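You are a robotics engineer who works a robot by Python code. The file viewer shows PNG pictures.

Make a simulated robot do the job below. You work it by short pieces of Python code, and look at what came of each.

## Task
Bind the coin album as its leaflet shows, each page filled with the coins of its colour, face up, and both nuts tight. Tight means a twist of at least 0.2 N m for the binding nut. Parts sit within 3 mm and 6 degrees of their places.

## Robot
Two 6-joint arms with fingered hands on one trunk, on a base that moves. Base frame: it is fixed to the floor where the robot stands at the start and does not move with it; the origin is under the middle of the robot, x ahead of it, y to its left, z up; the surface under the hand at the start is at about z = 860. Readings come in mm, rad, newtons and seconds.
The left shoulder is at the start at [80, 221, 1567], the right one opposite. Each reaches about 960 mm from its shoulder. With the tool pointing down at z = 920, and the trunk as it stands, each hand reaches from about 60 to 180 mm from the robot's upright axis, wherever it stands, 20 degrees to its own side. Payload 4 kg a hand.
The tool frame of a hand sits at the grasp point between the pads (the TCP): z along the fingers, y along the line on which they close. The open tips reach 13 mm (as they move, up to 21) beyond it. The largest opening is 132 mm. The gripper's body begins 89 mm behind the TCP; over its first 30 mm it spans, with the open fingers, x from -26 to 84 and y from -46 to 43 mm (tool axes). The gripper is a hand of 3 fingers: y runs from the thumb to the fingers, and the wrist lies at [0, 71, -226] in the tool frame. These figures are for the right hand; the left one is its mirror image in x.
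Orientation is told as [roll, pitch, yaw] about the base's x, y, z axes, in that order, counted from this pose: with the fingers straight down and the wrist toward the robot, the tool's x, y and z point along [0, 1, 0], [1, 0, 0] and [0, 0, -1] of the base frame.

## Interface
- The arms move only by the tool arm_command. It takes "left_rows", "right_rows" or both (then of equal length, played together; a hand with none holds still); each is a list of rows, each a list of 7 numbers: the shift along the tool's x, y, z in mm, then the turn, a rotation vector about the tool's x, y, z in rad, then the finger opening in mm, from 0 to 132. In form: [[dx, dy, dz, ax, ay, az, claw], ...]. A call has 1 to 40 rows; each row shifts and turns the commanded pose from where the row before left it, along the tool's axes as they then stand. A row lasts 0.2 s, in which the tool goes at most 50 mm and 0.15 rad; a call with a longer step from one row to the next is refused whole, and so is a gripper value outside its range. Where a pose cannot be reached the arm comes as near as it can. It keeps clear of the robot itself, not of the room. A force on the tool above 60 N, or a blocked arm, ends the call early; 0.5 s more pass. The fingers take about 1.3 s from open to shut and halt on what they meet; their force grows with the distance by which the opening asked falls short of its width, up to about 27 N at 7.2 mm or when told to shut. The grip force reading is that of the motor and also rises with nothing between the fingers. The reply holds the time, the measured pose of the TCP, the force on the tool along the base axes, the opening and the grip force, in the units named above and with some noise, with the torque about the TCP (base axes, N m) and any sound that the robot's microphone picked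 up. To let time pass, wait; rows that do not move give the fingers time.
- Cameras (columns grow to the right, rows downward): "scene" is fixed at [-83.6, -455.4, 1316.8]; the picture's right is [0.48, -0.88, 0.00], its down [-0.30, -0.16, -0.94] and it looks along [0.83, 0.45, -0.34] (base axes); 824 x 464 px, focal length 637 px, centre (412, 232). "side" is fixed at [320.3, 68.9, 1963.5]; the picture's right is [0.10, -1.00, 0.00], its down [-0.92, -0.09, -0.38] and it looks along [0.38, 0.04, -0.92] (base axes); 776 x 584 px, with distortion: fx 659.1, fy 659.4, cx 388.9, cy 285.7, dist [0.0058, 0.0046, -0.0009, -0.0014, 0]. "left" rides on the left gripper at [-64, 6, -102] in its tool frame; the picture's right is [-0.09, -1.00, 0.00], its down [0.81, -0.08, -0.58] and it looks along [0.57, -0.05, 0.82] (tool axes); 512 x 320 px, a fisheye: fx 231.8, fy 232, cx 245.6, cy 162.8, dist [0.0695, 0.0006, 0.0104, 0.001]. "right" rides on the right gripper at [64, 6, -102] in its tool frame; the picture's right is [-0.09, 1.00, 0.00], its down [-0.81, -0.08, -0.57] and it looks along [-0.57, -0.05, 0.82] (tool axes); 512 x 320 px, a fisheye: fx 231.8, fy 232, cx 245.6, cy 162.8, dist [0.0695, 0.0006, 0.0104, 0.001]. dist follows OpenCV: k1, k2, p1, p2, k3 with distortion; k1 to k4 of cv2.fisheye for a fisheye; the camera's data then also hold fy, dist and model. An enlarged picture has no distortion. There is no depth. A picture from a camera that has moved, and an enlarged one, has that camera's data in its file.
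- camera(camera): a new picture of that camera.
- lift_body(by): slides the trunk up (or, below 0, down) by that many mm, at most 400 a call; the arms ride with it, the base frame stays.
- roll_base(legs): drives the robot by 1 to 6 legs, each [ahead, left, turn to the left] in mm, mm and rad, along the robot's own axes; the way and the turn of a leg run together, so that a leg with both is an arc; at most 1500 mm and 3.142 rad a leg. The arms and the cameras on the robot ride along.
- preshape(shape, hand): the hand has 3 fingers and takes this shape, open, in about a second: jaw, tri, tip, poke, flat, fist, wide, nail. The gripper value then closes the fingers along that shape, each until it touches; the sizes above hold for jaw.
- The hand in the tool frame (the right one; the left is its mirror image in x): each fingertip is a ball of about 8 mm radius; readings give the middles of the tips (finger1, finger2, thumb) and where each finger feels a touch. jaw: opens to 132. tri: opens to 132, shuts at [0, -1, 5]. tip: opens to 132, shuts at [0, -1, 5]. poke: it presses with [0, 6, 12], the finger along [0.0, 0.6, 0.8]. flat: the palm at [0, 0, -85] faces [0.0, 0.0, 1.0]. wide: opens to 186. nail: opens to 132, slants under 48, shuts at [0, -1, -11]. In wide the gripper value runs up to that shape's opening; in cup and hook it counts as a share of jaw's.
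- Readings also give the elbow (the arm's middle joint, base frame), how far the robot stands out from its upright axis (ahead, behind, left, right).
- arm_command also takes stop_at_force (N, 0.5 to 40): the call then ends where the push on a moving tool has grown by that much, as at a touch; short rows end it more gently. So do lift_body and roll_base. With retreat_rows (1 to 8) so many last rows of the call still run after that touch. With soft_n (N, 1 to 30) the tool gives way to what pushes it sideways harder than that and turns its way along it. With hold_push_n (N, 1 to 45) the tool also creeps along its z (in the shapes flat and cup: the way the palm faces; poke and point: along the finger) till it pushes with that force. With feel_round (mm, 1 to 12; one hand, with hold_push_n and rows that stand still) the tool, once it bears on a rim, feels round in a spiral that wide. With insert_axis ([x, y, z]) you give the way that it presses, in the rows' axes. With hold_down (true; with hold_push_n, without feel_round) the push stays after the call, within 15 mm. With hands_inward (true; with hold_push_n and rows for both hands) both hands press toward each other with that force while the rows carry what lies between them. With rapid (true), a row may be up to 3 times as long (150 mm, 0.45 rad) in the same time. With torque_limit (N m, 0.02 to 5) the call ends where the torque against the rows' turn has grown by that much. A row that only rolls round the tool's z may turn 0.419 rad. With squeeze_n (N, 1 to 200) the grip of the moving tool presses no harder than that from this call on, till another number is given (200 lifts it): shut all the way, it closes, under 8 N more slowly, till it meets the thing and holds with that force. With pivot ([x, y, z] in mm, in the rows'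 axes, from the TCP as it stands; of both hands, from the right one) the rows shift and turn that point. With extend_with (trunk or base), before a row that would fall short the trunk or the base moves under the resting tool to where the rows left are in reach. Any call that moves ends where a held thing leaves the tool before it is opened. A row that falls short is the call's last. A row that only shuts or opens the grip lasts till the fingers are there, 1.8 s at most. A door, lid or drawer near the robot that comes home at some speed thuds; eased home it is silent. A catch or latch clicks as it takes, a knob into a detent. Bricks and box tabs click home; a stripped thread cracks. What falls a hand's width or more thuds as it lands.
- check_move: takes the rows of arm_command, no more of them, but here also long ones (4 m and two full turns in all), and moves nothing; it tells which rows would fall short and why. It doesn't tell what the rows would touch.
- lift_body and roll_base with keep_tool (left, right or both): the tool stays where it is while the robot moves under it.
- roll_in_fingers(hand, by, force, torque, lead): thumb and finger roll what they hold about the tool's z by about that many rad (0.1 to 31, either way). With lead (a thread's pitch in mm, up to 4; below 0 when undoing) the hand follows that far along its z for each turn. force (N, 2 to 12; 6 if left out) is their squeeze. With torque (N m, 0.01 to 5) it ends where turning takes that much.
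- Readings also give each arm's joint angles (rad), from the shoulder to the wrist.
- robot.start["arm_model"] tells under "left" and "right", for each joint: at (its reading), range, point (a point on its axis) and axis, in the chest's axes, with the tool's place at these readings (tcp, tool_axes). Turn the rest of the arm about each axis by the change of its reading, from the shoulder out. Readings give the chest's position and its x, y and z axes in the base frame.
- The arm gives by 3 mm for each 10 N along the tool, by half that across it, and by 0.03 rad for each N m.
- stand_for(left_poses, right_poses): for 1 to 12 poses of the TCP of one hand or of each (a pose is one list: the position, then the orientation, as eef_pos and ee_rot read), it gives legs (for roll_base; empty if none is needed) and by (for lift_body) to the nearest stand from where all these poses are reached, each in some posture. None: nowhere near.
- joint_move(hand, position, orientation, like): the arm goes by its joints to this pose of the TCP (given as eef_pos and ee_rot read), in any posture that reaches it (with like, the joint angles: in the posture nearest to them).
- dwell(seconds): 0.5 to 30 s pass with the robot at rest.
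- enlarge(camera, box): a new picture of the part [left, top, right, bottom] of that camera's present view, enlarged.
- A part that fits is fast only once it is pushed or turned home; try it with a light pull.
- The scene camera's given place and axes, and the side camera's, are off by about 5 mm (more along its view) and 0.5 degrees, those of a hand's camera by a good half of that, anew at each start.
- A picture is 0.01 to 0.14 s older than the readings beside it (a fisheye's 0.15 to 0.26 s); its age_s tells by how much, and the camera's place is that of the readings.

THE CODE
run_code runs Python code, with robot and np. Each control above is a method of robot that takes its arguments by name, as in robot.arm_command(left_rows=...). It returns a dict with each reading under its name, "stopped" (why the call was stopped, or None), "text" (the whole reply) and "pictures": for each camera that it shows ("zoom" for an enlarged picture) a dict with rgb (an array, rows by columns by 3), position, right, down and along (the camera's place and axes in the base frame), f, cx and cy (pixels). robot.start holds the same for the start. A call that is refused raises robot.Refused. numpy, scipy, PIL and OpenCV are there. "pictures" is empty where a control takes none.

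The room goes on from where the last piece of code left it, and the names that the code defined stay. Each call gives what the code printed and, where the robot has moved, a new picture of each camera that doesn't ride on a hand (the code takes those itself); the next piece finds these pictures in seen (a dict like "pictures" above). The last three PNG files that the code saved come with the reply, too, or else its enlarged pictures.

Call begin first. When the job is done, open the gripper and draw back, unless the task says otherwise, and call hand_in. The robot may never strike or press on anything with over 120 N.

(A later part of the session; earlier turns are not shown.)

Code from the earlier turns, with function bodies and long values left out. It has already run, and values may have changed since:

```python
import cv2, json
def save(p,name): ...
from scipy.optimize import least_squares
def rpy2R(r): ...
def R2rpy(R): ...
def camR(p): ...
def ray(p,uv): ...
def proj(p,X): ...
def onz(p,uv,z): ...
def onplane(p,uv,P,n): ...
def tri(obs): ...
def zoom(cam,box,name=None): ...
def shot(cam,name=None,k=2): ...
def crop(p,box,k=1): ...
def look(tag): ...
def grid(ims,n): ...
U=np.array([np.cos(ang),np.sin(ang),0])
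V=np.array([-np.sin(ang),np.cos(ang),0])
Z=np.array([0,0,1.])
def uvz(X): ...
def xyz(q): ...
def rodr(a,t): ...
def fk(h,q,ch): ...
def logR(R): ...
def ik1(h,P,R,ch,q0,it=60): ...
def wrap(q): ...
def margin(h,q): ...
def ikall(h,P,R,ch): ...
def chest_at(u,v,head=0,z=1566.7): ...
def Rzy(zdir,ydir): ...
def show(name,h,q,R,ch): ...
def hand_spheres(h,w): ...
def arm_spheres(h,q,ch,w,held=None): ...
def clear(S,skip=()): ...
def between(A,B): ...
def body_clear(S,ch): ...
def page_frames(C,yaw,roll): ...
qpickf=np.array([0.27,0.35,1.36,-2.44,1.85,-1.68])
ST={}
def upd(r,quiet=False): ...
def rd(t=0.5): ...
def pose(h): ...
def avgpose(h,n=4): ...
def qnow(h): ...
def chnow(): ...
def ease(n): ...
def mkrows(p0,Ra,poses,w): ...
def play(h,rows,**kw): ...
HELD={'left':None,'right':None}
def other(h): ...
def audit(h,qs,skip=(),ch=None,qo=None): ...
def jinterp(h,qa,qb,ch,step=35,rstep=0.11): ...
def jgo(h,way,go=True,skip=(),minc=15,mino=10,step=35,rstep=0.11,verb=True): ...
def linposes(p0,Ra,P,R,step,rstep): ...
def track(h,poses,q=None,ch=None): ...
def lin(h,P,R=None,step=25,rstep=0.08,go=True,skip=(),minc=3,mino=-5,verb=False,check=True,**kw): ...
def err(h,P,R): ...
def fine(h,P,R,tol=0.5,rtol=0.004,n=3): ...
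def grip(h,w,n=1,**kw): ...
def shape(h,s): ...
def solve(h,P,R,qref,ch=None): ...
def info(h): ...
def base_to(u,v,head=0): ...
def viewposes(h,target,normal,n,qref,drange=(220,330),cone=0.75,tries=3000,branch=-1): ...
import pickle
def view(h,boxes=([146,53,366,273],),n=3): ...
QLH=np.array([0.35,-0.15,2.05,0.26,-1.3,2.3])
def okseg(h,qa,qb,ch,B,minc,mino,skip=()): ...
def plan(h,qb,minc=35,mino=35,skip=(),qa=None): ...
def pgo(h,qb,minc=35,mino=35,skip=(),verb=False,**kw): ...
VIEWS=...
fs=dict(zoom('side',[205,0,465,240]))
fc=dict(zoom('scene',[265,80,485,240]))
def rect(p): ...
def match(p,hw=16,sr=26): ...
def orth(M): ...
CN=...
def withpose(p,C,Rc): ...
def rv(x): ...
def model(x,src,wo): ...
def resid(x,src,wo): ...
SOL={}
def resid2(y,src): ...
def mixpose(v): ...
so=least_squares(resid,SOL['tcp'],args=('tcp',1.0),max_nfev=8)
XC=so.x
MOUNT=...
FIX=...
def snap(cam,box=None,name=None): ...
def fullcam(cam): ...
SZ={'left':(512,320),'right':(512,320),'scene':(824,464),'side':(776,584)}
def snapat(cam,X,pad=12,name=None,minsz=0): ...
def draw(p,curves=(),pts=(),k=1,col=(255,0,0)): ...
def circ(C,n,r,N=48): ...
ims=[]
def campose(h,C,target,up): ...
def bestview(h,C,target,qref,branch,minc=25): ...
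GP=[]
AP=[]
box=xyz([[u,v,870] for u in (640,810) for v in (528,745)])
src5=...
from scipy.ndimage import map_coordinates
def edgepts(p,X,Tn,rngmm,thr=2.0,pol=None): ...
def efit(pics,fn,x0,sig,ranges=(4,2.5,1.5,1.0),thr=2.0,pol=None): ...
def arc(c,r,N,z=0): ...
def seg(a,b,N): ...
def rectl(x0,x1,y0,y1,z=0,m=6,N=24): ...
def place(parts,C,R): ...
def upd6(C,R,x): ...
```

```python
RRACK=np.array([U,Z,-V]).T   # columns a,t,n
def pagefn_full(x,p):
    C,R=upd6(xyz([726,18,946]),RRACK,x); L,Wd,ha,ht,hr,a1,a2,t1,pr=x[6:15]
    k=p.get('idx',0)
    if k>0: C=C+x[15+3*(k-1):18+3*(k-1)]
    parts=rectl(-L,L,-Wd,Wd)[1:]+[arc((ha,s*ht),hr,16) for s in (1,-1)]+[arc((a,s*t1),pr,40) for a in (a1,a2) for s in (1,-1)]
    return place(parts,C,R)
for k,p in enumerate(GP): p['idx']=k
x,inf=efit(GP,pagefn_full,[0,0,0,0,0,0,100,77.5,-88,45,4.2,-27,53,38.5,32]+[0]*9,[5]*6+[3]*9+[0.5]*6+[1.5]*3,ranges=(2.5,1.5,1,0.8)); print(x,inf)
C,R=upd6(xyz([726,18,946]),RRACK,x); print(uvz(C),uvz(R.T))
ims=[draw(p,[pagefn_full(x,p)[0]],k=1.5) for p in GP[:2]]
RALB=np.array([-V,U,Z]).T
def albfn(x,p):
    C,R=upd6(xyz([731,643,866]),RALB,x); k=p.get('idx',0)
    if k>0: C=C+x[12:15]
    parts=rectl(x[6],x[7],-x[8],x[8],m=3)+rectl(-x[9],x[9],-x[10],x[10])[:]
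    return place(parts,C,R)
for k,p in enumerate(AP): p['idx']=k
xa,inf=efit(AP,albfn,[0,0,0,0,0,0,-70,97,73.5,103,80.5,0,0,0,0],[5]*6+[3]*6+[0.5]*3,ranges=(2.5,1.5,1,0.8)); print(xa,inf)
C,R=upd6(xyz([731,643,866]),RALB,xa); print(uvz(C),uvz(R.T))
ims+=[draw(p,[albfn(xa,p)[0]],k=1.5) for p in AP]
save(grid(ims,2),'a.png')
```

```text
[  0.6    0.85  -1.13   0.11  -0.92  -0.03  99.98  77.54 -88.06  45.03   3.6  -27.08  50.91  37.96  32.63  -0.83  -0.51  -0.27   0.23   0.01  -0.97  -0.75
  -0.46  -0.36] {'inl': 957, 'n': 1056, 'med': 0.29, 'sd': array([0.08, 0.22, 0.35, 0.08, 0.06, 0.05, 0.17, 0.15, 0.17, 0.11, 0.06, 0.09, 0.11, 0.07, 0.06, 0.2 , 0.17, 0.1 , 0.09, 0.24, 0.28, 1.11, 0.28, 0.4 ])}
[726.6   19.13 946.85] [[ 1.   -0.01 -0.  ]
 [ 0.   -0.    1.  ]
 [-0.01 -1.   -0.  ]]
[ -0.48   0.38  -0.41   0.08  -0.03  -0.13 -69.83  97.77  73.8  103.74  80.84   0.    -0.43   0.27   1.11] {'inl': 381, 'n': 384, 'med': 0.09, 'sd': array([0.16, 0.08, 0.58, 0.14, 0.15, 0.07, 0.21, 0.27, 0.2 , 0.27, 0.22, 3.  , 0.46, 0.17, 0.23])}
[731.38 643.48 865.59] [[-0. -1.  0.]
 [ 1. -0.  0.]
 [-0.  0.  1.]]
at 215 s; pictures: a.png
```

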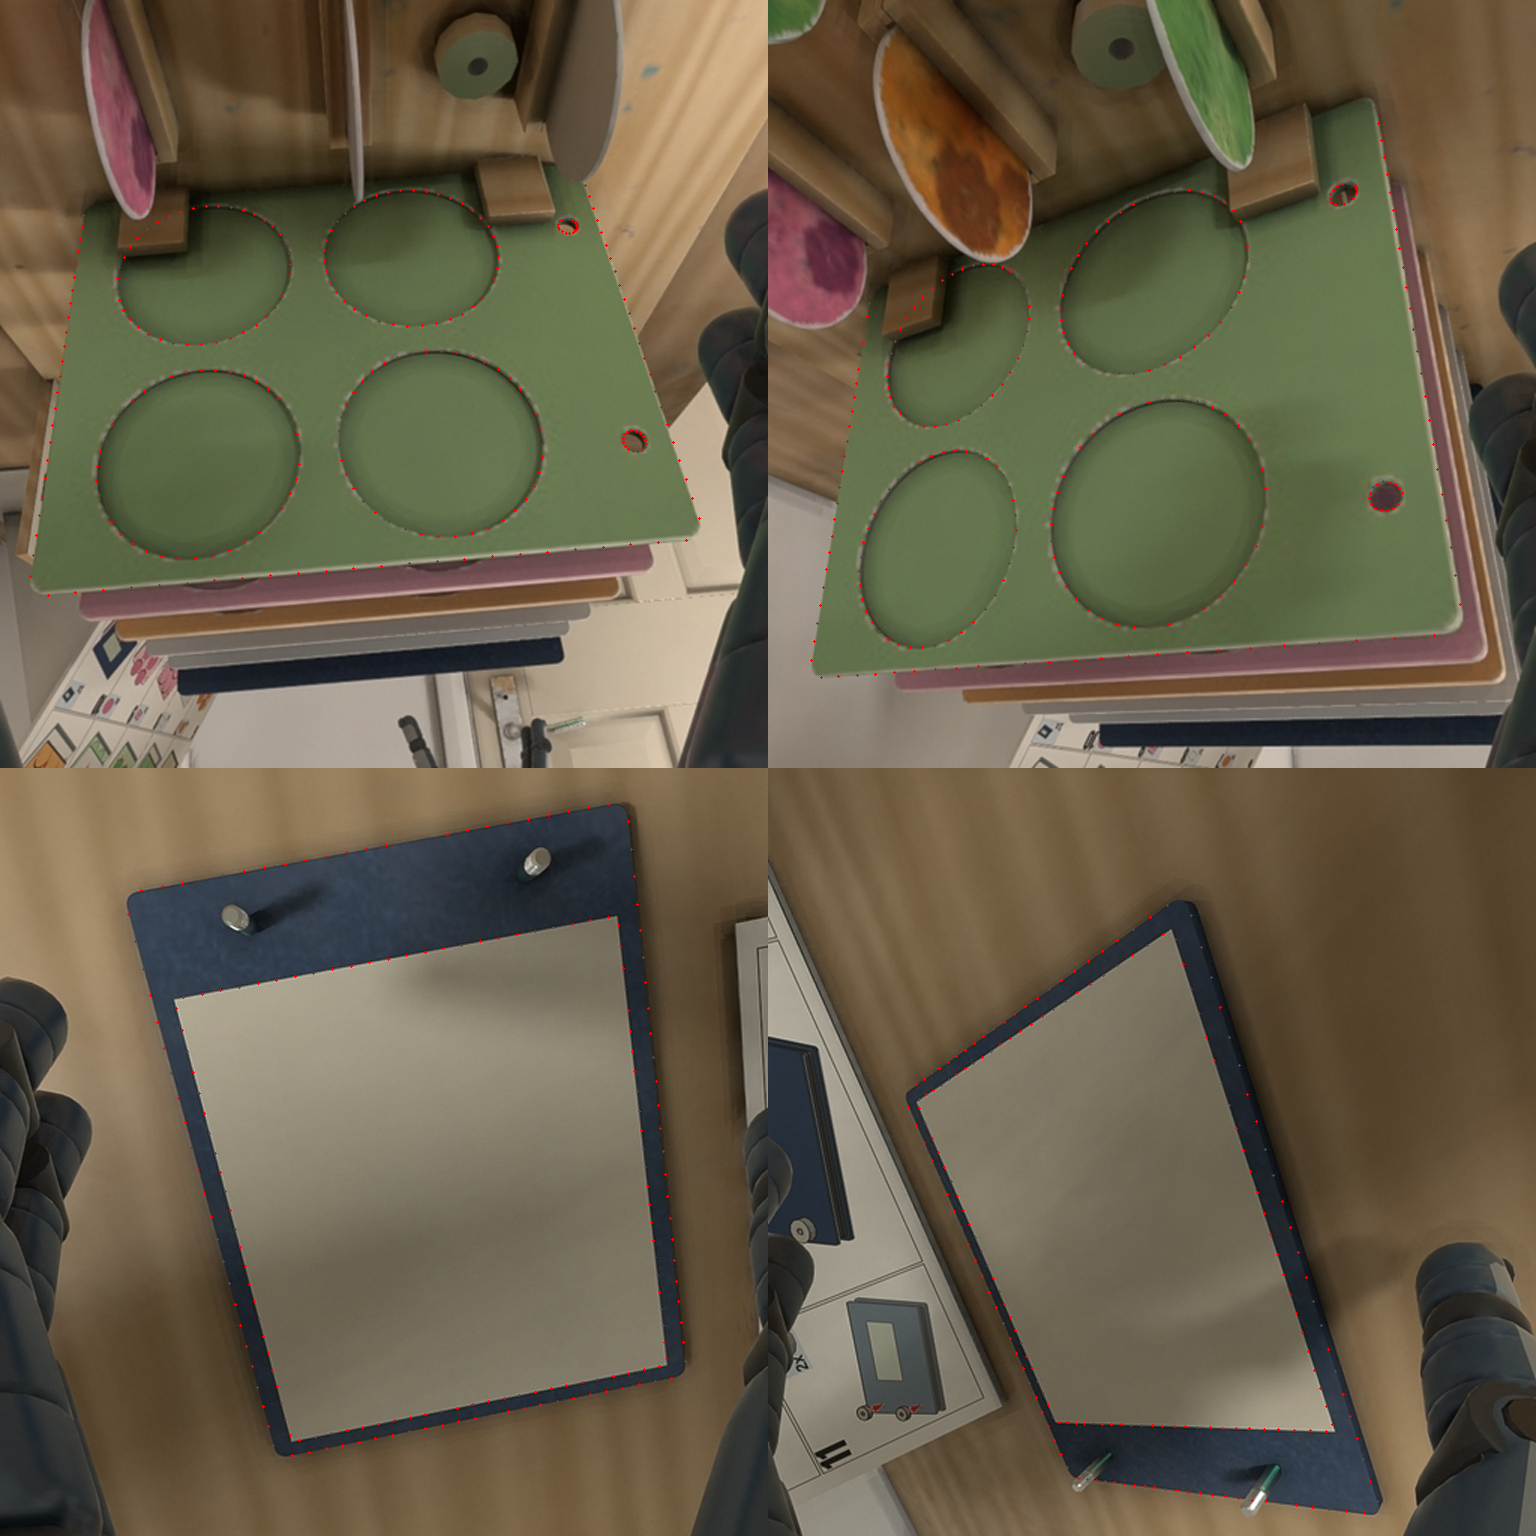

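```python
RPICK=Rzy([0,0,-1],[0,-1,0])
q=solve('right',xyz([738,21,1100]),RPICK,qpickf); print(q)
pgo('right',q); grip('right',16); rd(); info('right')
P,R=pose('right')
boxp=np.array([P+R@np.array([x,y,z]) for x in (-25,25) for y in (-70,70) for z in (-80,20)])
ps=snapat('scene',boxp,3)
gl=[np.array([P+R@np.array([0,y,z]) for z in np.arange(-70,21,2)]) for y in (-40,-30,-20,0,20,30,40)]+[np.array([P+R@np.array([0,y,z]) for y in np.arange(-60,61,2)]) for z in (5,-5,-15)]
save(draw(ps,gl,P+np.array(ST['right_fingertips'])@R.T,k=1.6),'a.png')
pr=snap('right',[130,90,380,300]); P,R=pr['P'],pr['R']
gl=[np.array([P+R@np.array([0,y,z]) for z in np.arange(-50,21,1)]) for y in (-40,-30,-20,0)]+[np.array([P+R@np.array([0,y,z]) for y in np.arange(-60,0,1)]) for z in (5,-5,-15)]
gl+=[np.array([P+R@np.array([12,y,z]) for z in np.arange(-50,21,1)]) for y in (40,30,20)]+[np.array([P+R@np.array([12,y,z]) for y in np.arange(0,60,1)]) for z in (5,-5,-15)]
save(draw(pr,gl,P+np.array(ST['right_fingertips'])@R.T,k=2),'b.png')
```

```text
[ 0.26  0.37  1.58 -2.38  2.03 -1.51]
right uvz [ 744.13   21.16 1095.7 ] z [ 0.01 -0.01 -1.  ] y [-0.02 -1.    0.  ] q [ 0.26  0.36  1.59 -2.38  2.01 -1.5 ] w 16.1 gf 0.0 F [-0.23, -0.05, -0.1] []
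at 221 s; pictures: scene, side, a.png, b.png
```

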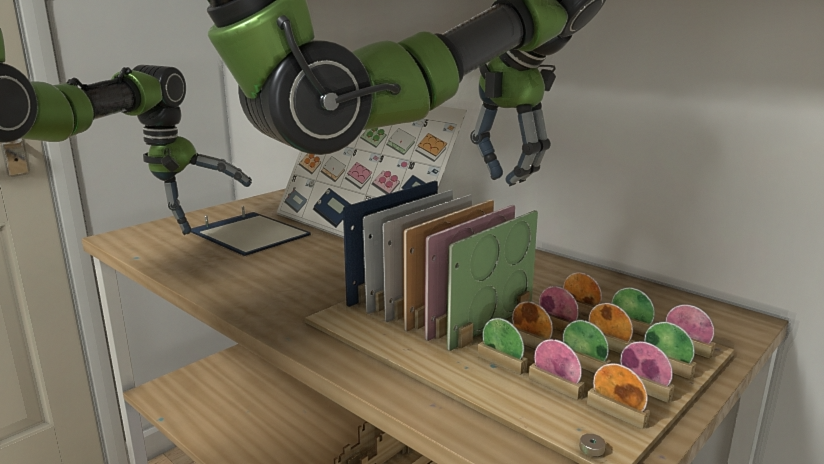

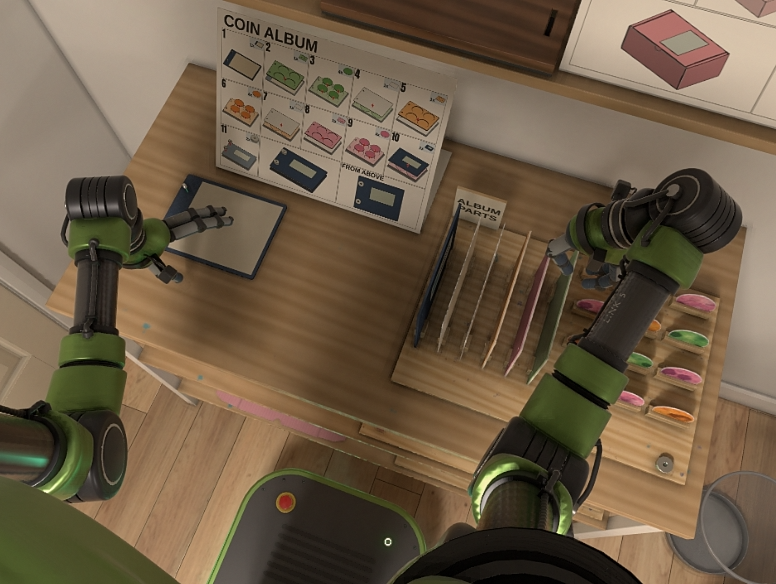

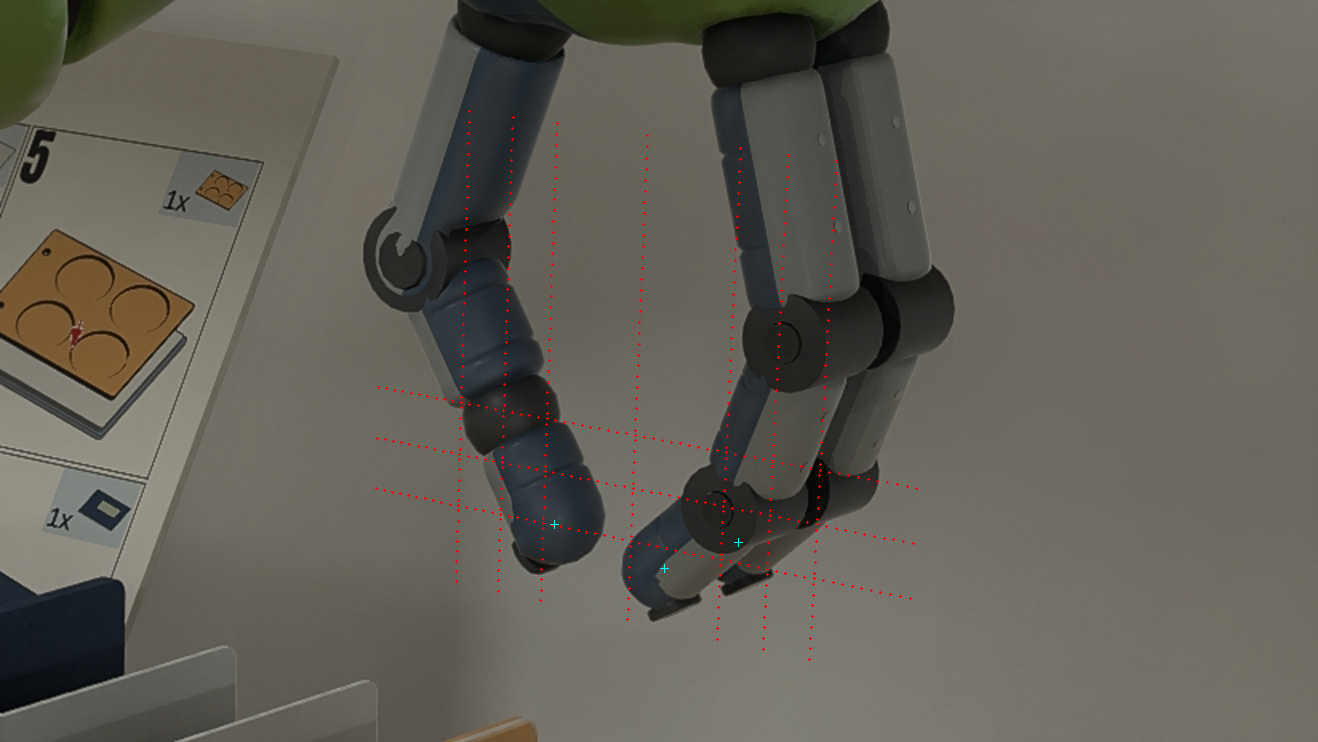

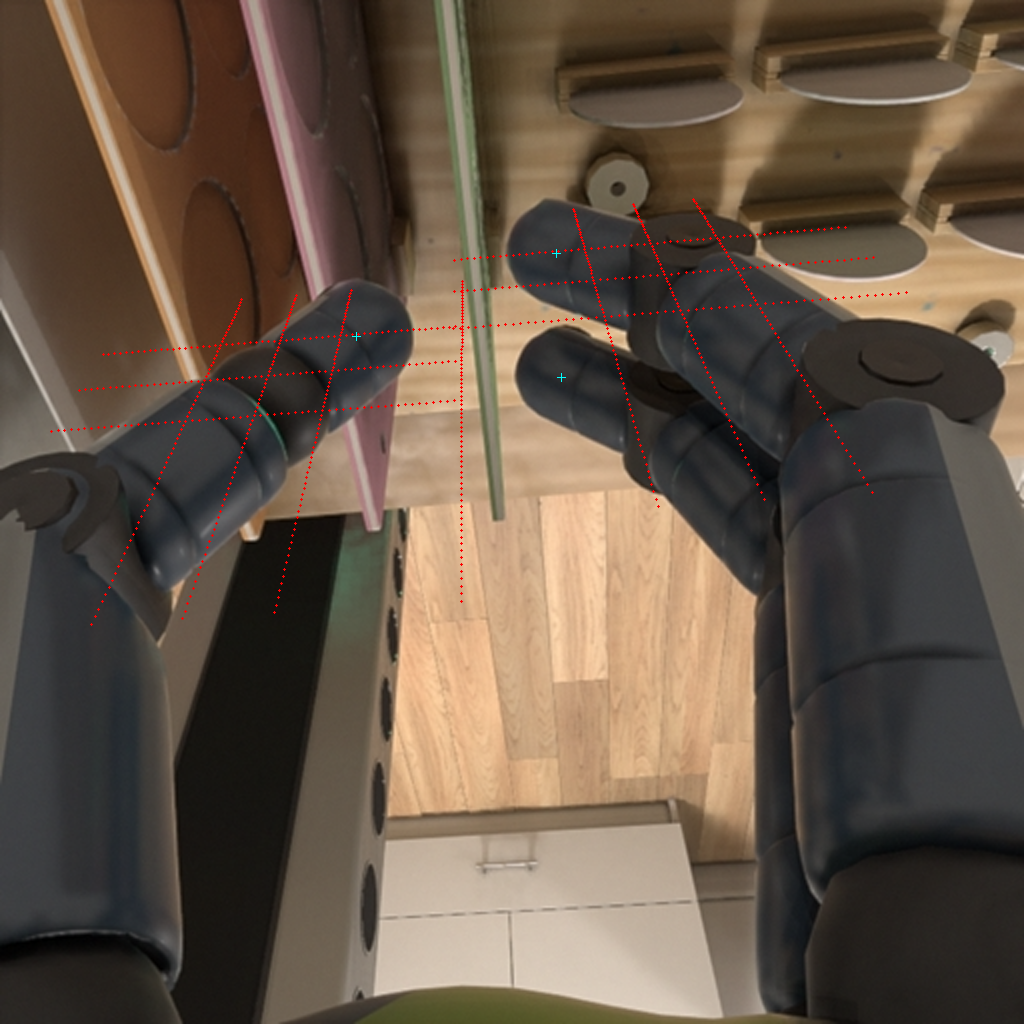

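```python
def intool(p,uv,x): 
    X=onplane(p,uv,p['P']+p['R'][:,0]*x,p['R'][:,0]); return p['R'].T@(X-p['P'])
for n,uv,x in [('dist cap c',(693,238),22),('l',(632,243),22),('r',(756,243),22),('mid cap',(903,365),24),('r',(1005,385),24),('thumb dj outer',(213,378),0),('thumb dj outer2',(255,346),0),('thumb mid',(20,497),13)]:
    print(n,intool(pr,np.array(uv)/2,x))
# rack: top edges seen by right camera + side camera
pr2=snap('right',[60,0,400,300],'a.png'); psd=snapat('side',xyz([[u,v,z] for u in (620,830) for v in (10,230) for z in (870,1035)]),3)
psc=snapat('scene',xyz([[u,v,z] for u in (620,830) for v in (10,230) for z in (870,1035)]),3)
def tops(vs): return [xyz([[u,v,z] for u in np.arange(630,825,4)]) for v,z in vs]
cur=tops([(21,1024.4),(61,1024.4),(101,1024.4),(141,1024.4),(181,1024.4),(221,1030.4)])
save(draw(pr2,cur,k=2),'a.png'); save(draw(psc,cur,k=1.6),'b.png')
```

```text
dist cap c [ 22.    31.12 -14.5 ]
l [ 22.    23.58 -14.47]
r [ 22.    38.04 -17.23]
mid cap [ 24.    41.8  -46.64]
r [ 24.    48.48 -50.51]
thumb dj outer [ -0.   -38.58  -4.75]
thumb dj outer2 [ -0.  -33.8   3.6]
thumb mid [ 13.   -45.44 -43.5 ]
at 221 s; pictures: a.png, b.png
```

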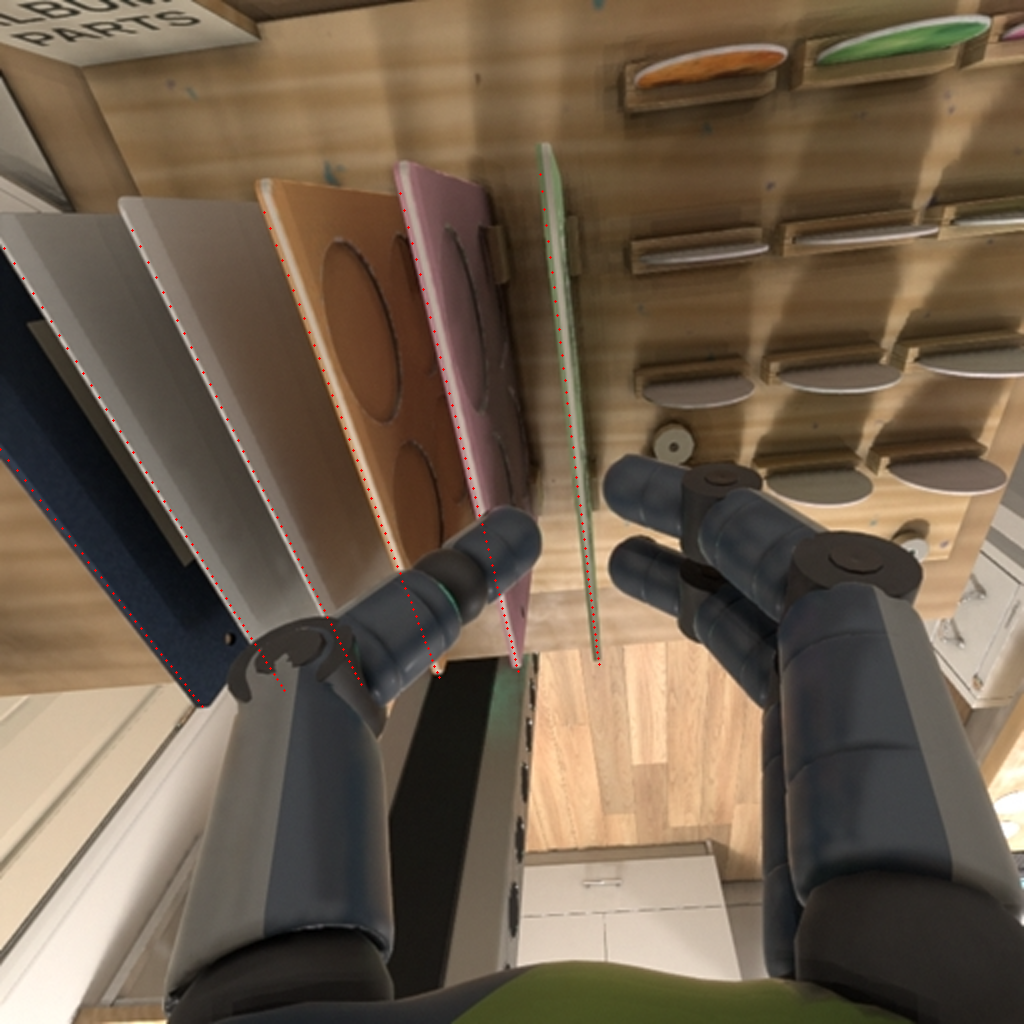

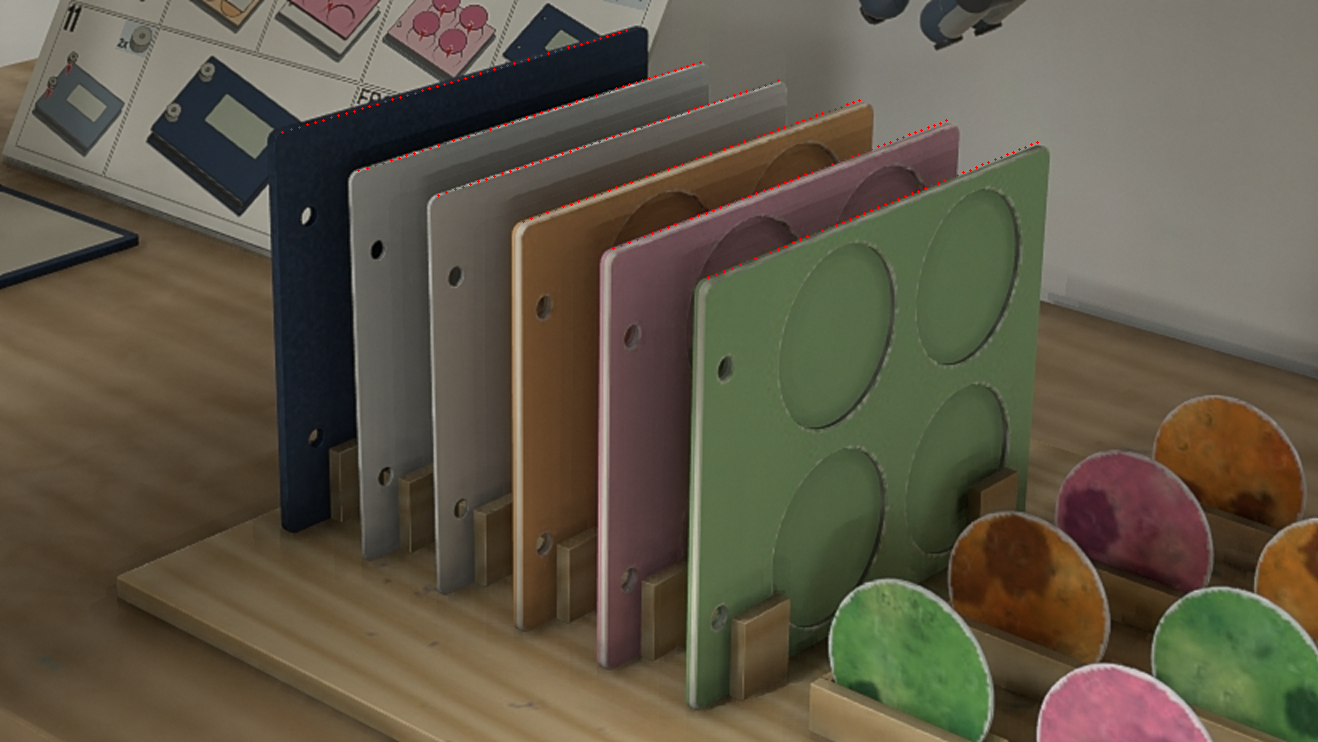

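```python
AP_,AW_,TP_=12,-40,72.5
ch=chnow()
def ho_poses(C,yaw,roll):
    C_,a,t,n=page_frames(C,np.radians(yaw),np.radians(roll))
    return (xyz(C_+AP_*a+TP_*t),Rzy(-t,n)),(xyz(C_+AW_*a),Rzy(-n,-t))
PAGE_P=np.array([(x-12,0,z+TP_,6) for x in np.linspace(-99,99,9) for z in np.linspace(-76,76,7) if (abs(x)>98 or abs(z)>75) and not (z<-75 and abs(x-12)<30)],float)
out=[]
for C in [(u,v,z) for u in (660,720) for v in (350,400,450) for z in (1100,1150,1200)]:
  for yaw in (0,10,20):
    for roll in (45,60,75,90):
        (PP,RP),(PW,RW)=ho_poses(C,yaw,roll)
        qp=ik1('right',PP,RP,ch,[-0.14,0.13,1.95,-2.3,1.1,0.5],it=25); qw=ik1('left',PW,RW,ch,[-0.16,-0.36,2.03,2.0,-0.6,0.0],it=25)
        qw2=ik1('left',PW-60*RW[:,2],RW,ch,qw,it=25) if qw is not None else None
        if qp is None or qw2 is None or qp[4]<0.5 or qw[4]>-0.5 or qw2[4]>-0.45: continue
        m=min(margin('right',qp).min(),margin('left',qw).min(),margin('left',qw2).min())
        A=arm_spheres('left',qw,ch,160); A2=arm_spheres('left',qw2,ch,160); B=arm_spheres('right',qp,ch,4,PAGE_P)
        out.append((round(m,2),C,yaw,roll,qp,qw,min(clear(A)[0],clear(B)[0]),min(body_clear(A,ch),body_clear(A2,ch),body_clear(B,ch))))
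out=[o for o in out if o[6]>50 and o[7]>15]
out.sort(key=lambda o:-o[0])
for o in out[:20]: print(o)
```

```text
(np.float64(0.54), (720, 400, 1150), 10, 75, array([-0.13, -0.08,  1.83, -2.16,  0.67,  0.42]), array([-0.02, -0.33,  1.92,  1.77, -0.84,  0.08]), 61.8, 22.5)
(np.float64(0.52), (720, 400, 1150), 0, 75, array([-0.07,  0.04,  1.7 , -2.  ,  0.86,  0.24]), array([-0.18, -0.37,  1.95,  1.88, -0.52, -0.06]), 61.8, 21.9)
(np.float64(0.46), (720, 400, 1150), 0, 60, array([-0.14,  0.08,  1.87, -2.4 ,  1.01,  0.47]), array([-0.17, -0.36,  1.88,  2.28, -0.58, -0.23]), 85.2, 19.1)
(np.float64(0.45), (660, 400, 1150), 10, 75, array([-0.16, -0.24,  1.98, -2.18,  0.64,  0.43]), array([-0.03, -0.49,  2.03,  1.82, -0.84,  0.01]), 61.8, 19.2)
(np.float64(0.43), (720, 350, 1200), 20, 75, array([-0.07, -0.19,  2.09, -2.42,  0.68,  0.7 ]), array([-0.07, -0.27,  2.02,  1.64, -0.94,  0.31]), 84.0, 26.3)
(np.float64(0.41), (720, 400, 1200), 0, 60, array([-0.14,  0.13,  1.97, -2.46,  1.12,  0.58]), array([-0.17, -0.37,  2.04,  2.09, -0.5 ,  0.  ]), 72.4, 23.0)
(np.float64(0.39), (720, 350, 1200), 10, 75, array([ 0.01, -0.07,  1.97, -2.17,  0.87,  0.48]), array([-0.21, -0.32,  2.06,  1.62, -0.63,  0.27]), 87.2, 25.5)
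(np.float64(0.38), (720, 400, 1200), 10, 75, array([-0.13, -0.06,  1.96, -2.3 ,  0.76,  0.59]), array([-0.02, -0.33,  2.07,  1.64, -0.82,  0.28]), 99.3, 22.4)
(np.float64(0.37), (720, 350, 1150), 10, 60, array([-0.06, -0.04,  2.01, -2.49,  0.96,  0.57]), array([-0.2 , -0.31,  1.85,  2.15, -0.69, -0.07]), 58.6, 24.0)
(np.float64(0.36), (660, 350, 1150), 10, 60, array([-0.08, -0.2 ,  2.16, -2.5 ,  0.96,  0.58]), array([-0.26, -0.46,  1.95,  2.24, -0.67, -0.18]), 58.6, 23.9)
(np.float64(0.36), (720, 450, 1200), 0, 75, array([-0.2 ,  0.08,  1.8 , -2.19,  0.83,  0.49]), array([ 0.03, -0.38,  2.11,  1.64, -0.7 ,  0.25]), 92.0, 15.1)
(np.float64(0.34), (720, 350, 1200), 10, 90, array([ 0.03, -0.09,  1.77, -1.68,  0.74,  0.15]), array([-0.24, -0.31,  2.11,  1.26, -0.66,  0.38]), 64.0, 25.5)
(np.float64(0.34), (720, 400, 1100), 0, 60, array([-0.14,  0.06,  1.75, -2.33,  0.91,  0.35]), array([-0.17, -0.33,  1.71,  2.42, -0.68, -0.4 ]), 58.8, 18.3)
(np.float64(0.33), (660, 350, 1200), 20, 75, array([-0.09, -0.36,  2.22, -2.41,  0.65,  0.69]), array([-0.09, -0.43,  2.14,  1.68, -0.92,  0.25]), 88.7, 26.7)
(np.float64(0.33), (720, 400, 1200), 10, 90, array([-0.11, -0.09,  1.76, -1.72,  0.6 ,  0.18]), array([-0.05, -0.33,  2.13,  1.36, -0.84,  0.31]), 64.3, 24.9)
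(np.float64(0.32), (720, 350, 1200), 10, 60, array([-0.06,  0.01,  2.11, -2.55,  1.09,  0.67]), array([-0.2 , -0.32,  2.  ,  1.98, -0.62,  0.14]), 101.7, 22.8)
(np.float64(0.31), (660, 350, 1200), 10, 75, array([ 0.01, -0.23,  2.12, -2.16,  0.86,  0.47]), array([-0.27, -0.48,  2.17,  1.69, -0.57,  0.17]), 87.2, 23.2)
(np.float64(0.31), (720, 400, 1100), 10, 60, array([-0.2 , -0.05,  1.87, -2.56,  0.77,  0.6 ]), array([-0.01, -0.29,  1.69,  2.14, -0.93, -0.09]), 60.5, 21.3)
(np.float64(0.3), (660, 400, 1200), 10, 75, array([-0.16, -0.22,  2.11, -2.32,  0.74,  0.61]), array([-0.03, -0.5 ,  2.18,  1.69, -0.82,  0.2 ]), 111.8, 18.9)
(np.float64(0.3), (720, 450, 1200), 0, 60, array([-0.26,  0.15,  1.93, -2.56,  1.05,  0.67]), array([ 0.04, -0.38,  2.04,  1.97, -0.69,  0.16]), 72.4, 15.7)
at 221 s; pictures: none, as the robot has not moved
```

```python
HO=((700,400,1170),5,60)
(PPho,RPho),(PWho,RWho)=ho_poses(*HO)
def Rp_of(yaw,roll):
    _,a,t,n=page_frames([0,0,0],np.radians(yaw),np.radians(roll)); return Rzy(-t,n)
def carry_keys(v,ztop=1024.4):
    z0=ztop-5
    return [(738,v,z0+45,-90,0),(738,v,z0+110,-90,-14),(730,v,1228+ztop-1024.4,-90,-25),(720,max(v,110)+20,1240,-50,-5),(705,290,1235,-15,28),(*uvz(PPho),HO[1],HO[2])]
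def keyposes(keys,step=22,astep=4.0):
    out=[]
    for k0,k1 in zip(keys[:-1],keys[1:]):
        k0=np.array(k0,float);k1=np.array(k1,float); n=int(np.ceil(max(np.linalg.norm(k1[:3]-k0[:3])/step,np.linalg.norm(k1[3:]-k0[3:])/astep)))
        for t in np.arange(1,n+1)/n:
            k=k0+(k1-k0)*t; out.append((xyz(k[:3]),Rp_of(k[3],k[4])))
    return out
QLW=solve('left',PWho-90*RWho[:,2],RWho,[-0.16,-0.36,2.03,2.0,-0.6,0.0]); print(QLW,audit('left',[QLW]))
HELD['right']=PAGE_P
for v in (21,141,221):
    ks=carry_keys(v); ps=keyposes(ks); qs=track('right',ps,q=solve('right',*ps[0],qpickf)); n0=len(keyposes(ks[:3]))
    print(v,len(qs),audit('right',qs[:n0],skip=('pages',),qo=QLH),audit('right',qs[n0:],qo=QLH),qs[-1])
    print('   with left waiting',audit('right',qs[n0:],qo=QLW)['other'], solve('right',xyz([738,v,1019]),RPICK,qpickf))
HELD['right']=None
```

```text
[-0.1  -0.65  2.11  2.21 -0.75 -0.15] {'room': (226.2, 'shelf', 14), 'other': (293.0, (16, 21)), 'body': 34.7, 'margin': 0.46, 'minJ6': 0.75}
21 44 {'room': (30.0, 'coins', 24), 'other': (323.4, (44, 18)), 'body': 87.5, 'margin': -0.0, 'minJ6': 1.95} {'room': (6.7, 'pages', 24), 'other': (99.3, (24, 0)), 'body': 16.6, 'margin': 0.02, 'minJ6': 1.0} [-0.18 -0.01  2.03 -2.54  1.    0.63]
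   with left waiting (34.6, (24, 6)) [ 0.26  0.34  1.4  -2.44  1.87 -1.67]
141 44 {'room': (28.1, 'sign', 43), 'other': (312.4, (44, 18)), 'body': 51.4, 'margin': 0.14, 'minJ6': 1.8} {'room': (6.7, 'pages', 24), 'other': (99.3, (24, 0)), 'body': 16.6, 'margin': 0.12, 'minJ6': 1.0} [-0.18 -0.01  2.03 -2.54  1.    0.63]
   with left waiting (34.0, (20, 14)) [ 0.02  0.29  1.47 -2.43  1.73 -1.47]
221 44 {'room': (28.1, 'sign', 43), 'other': (302.8, (45, 19)), 'body': 36.3, 'margin': 0.23, 'minJ6': 1.7} {'room': (7.1, 'pages', 24), 'other': (99.3, (24, 0)), 'body': 16.6, 'margin': 0.03, 'minJ6': 1.0} [-0.18 -0.01  2.03 -2.54  1.    0.63]
   with left waiting (24.1, (19, 14)) [-0.15  0.3   1.45 -2.45  1.62 -1.35]
at 221 s; pictures: none, as the robot has not moved
```

```python
def carry_keys(v,ztop=1024.4):
    z0=ztop-5; d=ztop-1024.4
    return [(738,v,z0+45,-90,0),(738,v,z0+110,-90,-19),(730,v,1245+d,-90,-30),(725,max(v+30,200),1255+d,-70,-18),(715,310,1255+d,-30,8),(705,345,1235+d,-5,40),(*uvz(PPho),HO[1],HO[2])]
HELD['right']=PAGE_P
for v in (21,141,221):
    ks=carry_keys(v); ps=keyposes(ks); qs=track('right',ps,q=solve('right',*ps[0],qpickf)); n0=len(keyposes(ks[:3]))
    print(v,len(qs),audit('right',qs[:n0],skip=('pages',),qo=QLH),audit('right',qs[n0:],qo=QLH),qs[-1])
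    if v==21:
        for q in qs[::3]: print('  ',q,audit('right',[q],qo=QLH)['room'])
HELD['right']=None
```

```text
21 49 {'room': (30.0, 'coins', 24), 'other': (321.8, (44, 18)), 'body': 76.0, 'margin': 0.03, 'minJ6': 1.89} {'room': (20.6, 'pages', 24), 'other': (78.4, (24, 0)), 'body': 14.4, 'margin': -0.08, 'minJ6': 1.0} [-0.18 -0.01  2.03 -2.54  1.    0.63]
   [ 0.27  0.32  1.59 -2.39  1.95 -1.59] (-6.0, 'pages', 20)
   [ 0.29  0.24  1.81 -2.35  1.91 -1.63] (-6.0, 'pages', 21)
   [ 0.31  0.21  1.97 -2.3   1.92 -1.62] (-6.0, 'pages', 22)
   [ 0.33  0.24  2.11 -2.24  1.96 -1.56] (0.4, 'pages', 24)
   [ 0.22  0.24  2.19 -2.32  1.93 -1.38] (22.3, 'pages', 24)
   [ 0.03  0.25  2.21 -2.48  1.87 -1.16] (28.2, 'pages', 24)
   [-0.15  0.29  2.19 -2.64  1.83 -0.94] (35.0, 'pages', 24)
   [-0.25  0.35  2.13 -2.75  1.82 -0.72] (45.6, 'shelf', 37)
   [-0.3   0.39  2.07 -2.82  1.81 -0.5 ] (53.0, 'shelf', 4)
   [-0.34  0.43  2.02 -2.88  1.78 -0.28] (53.9, 'shelf', 4)
   [-0.37  0.44  1.98 -2.92  1.75 -0.06] (59.3, 'pages', 43)
   [-0.36  0.43  1.97 -2.9   1.7   0.12] (63.3, 'shelf', 0)
   [-0.33  0.39  1.98 -2.84  1.63  0.28] (63.6, 'shelf', 0)
   [-0.3   0.32  2.01 -2.8   1.54  0.43] (68.3, 'shelf', 0)
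   [-0.28  0.24  2.04 -2.77  1.41  0.57] (77.2, 'shelf', 0)
   [-0.22  0.12  2.05 -2.66  1.22  0.62] (91.1, 'shelf', 0)
   [-0.18 -0.01  2.03 -2.54  1.    0.63] (100.9, 'pages', 37)
141 46 {'room': (24.0, 'sign', 43), 'other': (311.8, (44, 18)), 'body': 41.6, 'margin': 0.17, 'minJ6': 1.74} {'room': (21.4, 'pages', 24), 'other': (78.4, (24, 0)), 'body': 14.4, 'margin': -0.08, 'minJ6': 1.0} [-0.18 -0.01  2.03 -2.54  1.    0.63]
221 46 {'room': (24.0, 'sign', 43), 'other': (302.2, (46, 20)), 'body': 27.0, 'margin': 0.27, 'minJ6': 1.63} {'room': (22.0, 'pages', 24), 'other': (78.4, (24, 0)), 'body': 14.4, 'margin': -0.08, 'minJ6': 1.0} [-0.18 -0.01  2.03 -2.54  1.    0.63]
at 221 s; pictures: none, as the robot has not moved
```

```python
def carry_keys(v,ztop=1024.4):
    z0=ztop-5; d=ztop-1024.4
    return [(738,v,z0+45,-90,0),(738,v,z0+110,-90,-19),(730,v,1245+d,-90,-30),(725,320,1250+d,-90,-20),(710,335,1245+d,-65,12),(700,335,1230+d,-28,44),(*uvz(PPho),HO[1],HO[2])]
HELD['right']=PAGE_P
for v in (21,141,221):
    ks=carry_keys(v); ps=keyposes(ks); qs=track('right',ps,q=solve('right',*ps[0],qpickf)); n0=len(keyposes(ks[:3]))
    print(v,len(qs),audit('right',qs[:n0],skip=('pages',),qo=QLH),audit('right',qs[n0:],qo=QLH),qs[-1])
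    if v==21:
        for q in qs[::4]: print('  ',q,audit('right',[q],qo=QLH)['room'])
HELD['right']=None
```

```text
21 59 {'room': (30.0, 'coins', 24), 'other': (321.8, (44, 18)), 'body': 76.0, 'margin': 0.03, 'minJ6': 1.89} {'room': (19.5, 'pages', 24), 'other': (69.0, (24, 5)), 'body': 17.1, 'margin': 0.05, 'minJ6': 1.0} [-0.18 -0.01  2.03 -2.54  1.    0.63]
   [ 0.27  0.32  1.59 -2.39  1.95 -1.59] (-6.0, 'pages', 20)
   [ 0.3   0.21  1.87 -2.33  1.89 -1.65] (-6.0, 'pages', 21)
   [ 0.33  0.23  2.07 -2.26  1.95 -1.58] (-6.0, 'pages', 24)
   [ 0.23  0.24  2.18 -2.27  1.95 -1.45] (20.2, 'pages', 24)
   [ 0.    0.25  2.19 -2.39  1.89 -1.29] (23.2, 'pages', 24)
   [-0.22  0.3   2.14 -2.51  1.84 -1.14] (29.0, 'pages', 24)
   [-0.41  0.38  2.03 -2.62  1.78 -1.02] (37.5, 'shelf', 37)
   [-0.41  0.46  1.93 -2.61  1.83 -0.78] (44.5, 'shelf', 4)
   [-0.38  0.51  1.84 -2.57  1.84 -0.55] (32.5, 'shelf', 4)
   [-0.34  0.53  1.77 -2.5   1.81 -0.34] (27.3, 'shelf', 4)
   [-0.29  0.5   1.76 -2.45  1.74 -0.14] (31.7, 'shelf', 4)
   [-0.23  0.44  1.78 -2.4   1.65  0.05] (42.5, 'shelf', 0)
   [-0.18  0.35  1.83 -2.36  1.52  0.22] (49.2, 'shelf', 0)
   [-0.16  0.22  1.92 -2.41  1.34  0.38] (69.3, 'shelf', 0)
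   [-0.16  0.07  2.   -2.48  1.12  0.54] (98.3, 'shelf', 0)
141 54 {'room': (24.0, 'sign', 43), 'other': (311.8, (44, 18)), 'body': 41.6, 'margin': 0.17, 'minJ6': 1.74} {'room': (19.9, 'pages', 24), 'other': (69.0, (24, 5)), 'body': 17.1, 'margin': 0.16, 'minJ6': 1.0} [-0.18 -0.01  2.03 -2.54  1.    0.63]
221 50 {'room': (24.0, 'sign', 43), 'other': (302.2, (46, 20)), 'body': 27.0, 'margin': 0.27, 'minJ6': 1.63} {'room': (26.7, 'pages', 24), 'other': (69.0, (24, 5)), 'body': 17.1, 'margin': 0.16, 'minJ6': 1.0} [-0.18 -0.01  2.03 -2.54  1.    0.63]
at 221 s; pictures: none, as the robot has not moved
```

```python
def carry_keys(v,ztop=1024.4):
    z0=ztop-5; d=ztop-1024.4
    return [(738,v,z0+45,-90,0),(738,v,z0+110,-90,-19),(730,v,1245+d,-90,-30),(715,320,1250+d,-90,-20),(692,335,1245+d,-65,12),(690,335,1230+d,-28,44),(*uvz(PPho),HO[1],HO[2])]
QLP=QLW+np.array([0.45,0.05,0,0,0,0]); print(audit('left',[QLP]))
pgo('left',QLP,verb=True); shape('left','wide')
grip('right',12)
lin('right',xyz([738,21,1045]),RPICK,verb=True,skip=('pages',)); print(fine('right',xyz([738,21,1045]),RPICK)); rd(); info('right')
def topfn(ztop,th):
    def fn(x,p):
        C=xyz([738,x[0],ztop]); R=rv(Z*x[1]/100)@np.array([U,V,Z]).T
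        return place([seg([-45,s*th/2,0],[45,s*th/2,0],40) for s in (1,-1)],C,R)
    return fn
p=snap('right',[190,70,310,230]); P,R=p['P'],p['R']
x,inf=efit([p],topfn(1024.4,4.0),[21,0],[2,1],ranges=(2,1.2,0.8)); print(x,inf,'tcp',uvz(P),'tips',uvz(P+p['tips']@R.T))
save(draw(p,[topfn(1024.4,4.0)(x,p)[0]],k=1.6),'a.png')
```

```text
{'room': (173.9, 'shelf', 14), 'other': (317.2, (18, 18)), 'body': -35.8, 'margin': 0.46, 'minJ6': 0.75}
Traceback (most recent call last):
  File "code34", line 6, in <module>
    pgo('left',QLP,verb=True); shape('left','wide')
    ~~~^^^^^^^^^^^^^^^^^^^^^^
RuntimeError: no path
at 221 s; pictures: none, as the robot has not moved
```

```python
QLP=np.array([0.55,-0.2,1.9,2.1,-0.8,-0.1]); print(audit('left',[QLP]),uvz(fk('left',QLP,chnow())[0]))
pgo('left',QLP,verb=True); shape('left','wide')
grip('right',12)
lin('right',xyz([738,21,1045]),RPICK,verb=True,skip=('pages',)); print(fine('right',xyz([738,21,1045]),RPICK)); rd(); info('right')
def topfn(ztop,th):
    def fn(x,p):
        C=xyz([738,x[0],ztop]); R=rv(Z*x[1]/100)@np.array([U,V,Z]).T
        return place([seg([-45,s*th/2,0],[45,s*th/2,0],40) for s in (1,-1)],C,R)
    return fn
p=snap('right',[190,70,310,230]); P,R=p['P'],p['R']
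x,inf=efit([p],topfn(1024.4,4.0),[21,0],[2,1],ranges=(2,1.2,0.8)); print(x,inf,'tcp',uvz(P),'tips',uvz(P+p['tips']@R.T))
save(draw(p,[topfn(1024.4,4.0)(x,p)[0]],k=1.6),'a.png')
```

```text
{'room': (63.1, 'shelf', 14), 'other': (322.7, (18, 18)), 'body': 6.8, 'margin': 0.67, 'minJ6': 0.8} [ 733.83  724.74 1281.77]
Traceback (most recent call last):
  File "code35", line 3, in <module>
    pgo('left',QLP,verb=True); shape('left','wide')
    ~~~^^^^^^^^^^^^^^^^^^^^^^
RuntimeError: no path
at 221 s; pictures: none, as the robot has not moved
```

```python
def body_clear(S,ch):
    idx=np.r_[0:len(S)-8,len(S)-5:len(S)]; c=(S[idx,:3]-ch[0])@ch[1]; r=S[idx,3]; d=1e9
    for lo,hi in [([-150,-130,-220],[120,130,250]),([-170,-95,-1300],[50,95,-220])]:
        d=min(d,(np.linalg.norm(np.maximum(0,np.maximum(np.array(lo)-c,c-np.array(hi))),axis=1)-r).min())
    return round(float(d),1)
QLP=np.array([0.55,-0.35,1.88,2.1,-0.8,-0.1]); print(audit('left',[QLP]),uvz(fk('left',QLP,chnow())[0]))
pgo('left',QLP,verb=True); shape('left','wide')
grip('right',12)
lin('right',xyz([738,21,1045]),RPICK,verb=True,skip=('pages',)); print(fine('right',xyz([738,21,1045]),RPICK)); rd(); info('right')
def topfn(ztop,th):
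    def fn(x,p):
        C=xyz([738,x[0],ztop]); R=rv(Z*x[1]/100)@np.array([U,V,Z]).T
        return place([seg([-45,s*th/2,0],[45,s*th/2,0],40) for s in (1,-1)],C,R)
    return fn
p=snap('right',[190,70,310,230]); P,R=p['P'],p['R']
x,inf=efit([p],topfn(1024.4,4.0),[21,0],[2,1],ranges=(2,1.2,0.8)); print(x,inf,'tcp',uvz(P),'tips',uvz(P+p['tips']@R.T))
save(draw(p,[topfn(1024.4,4.0)(x,p)[0]],k=1.6),'a.png')
```

```text
{'room': (128.9, 'shelf', 14), 'other': (316.0, (18, 18)), 'body': 12.8, 'margin': 0.69, 'minJ6': 0.8} [ 692.49  699.54 1196.8 ]
jgo left 35 {'room': (29.4, 'table', 14), 'other': (316.0, (18, 18)), 'body': 12.8, 'margin': 0.34, 'minJ6': 0.8}
lin right 4 {'room': (37.2, 'shelf', 3), 'other': (315.2, (18, 18)), 'body': 144.7, 'margin': 0.02, 'minJ6': 1.92} [ 0.26  0.34  1.46 -2.42  1.92 -1.62]
(array([ 0.22, -1.94,  0.2 ]), array([ 0.01,  0.  , -0.  ]))
right uvz [ 737.11   22.77 1044.6 ] z [ 0.01 -0.   -1.  ] y [ 0. -1.  0.] q [ 0.26  0.33  1.49 -2.42  1.93 -1.61] w 12.8 gf 0.2 F [-0.14, 0.11, 0.15] []
[20.   -1.65] {'inl': 39, 'n': 80, 'med': 0.73, 'sd': array([0.04, 0.14])} tcp [ 737.9    22.44 1044.65] tips [[ 749.82    8.24 1040.22]
 [ 725.43    8.13 1039.61]
 [ 738.01   37.33 1040.03]]
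at 234 s; pictures: scene, side, a.png
```

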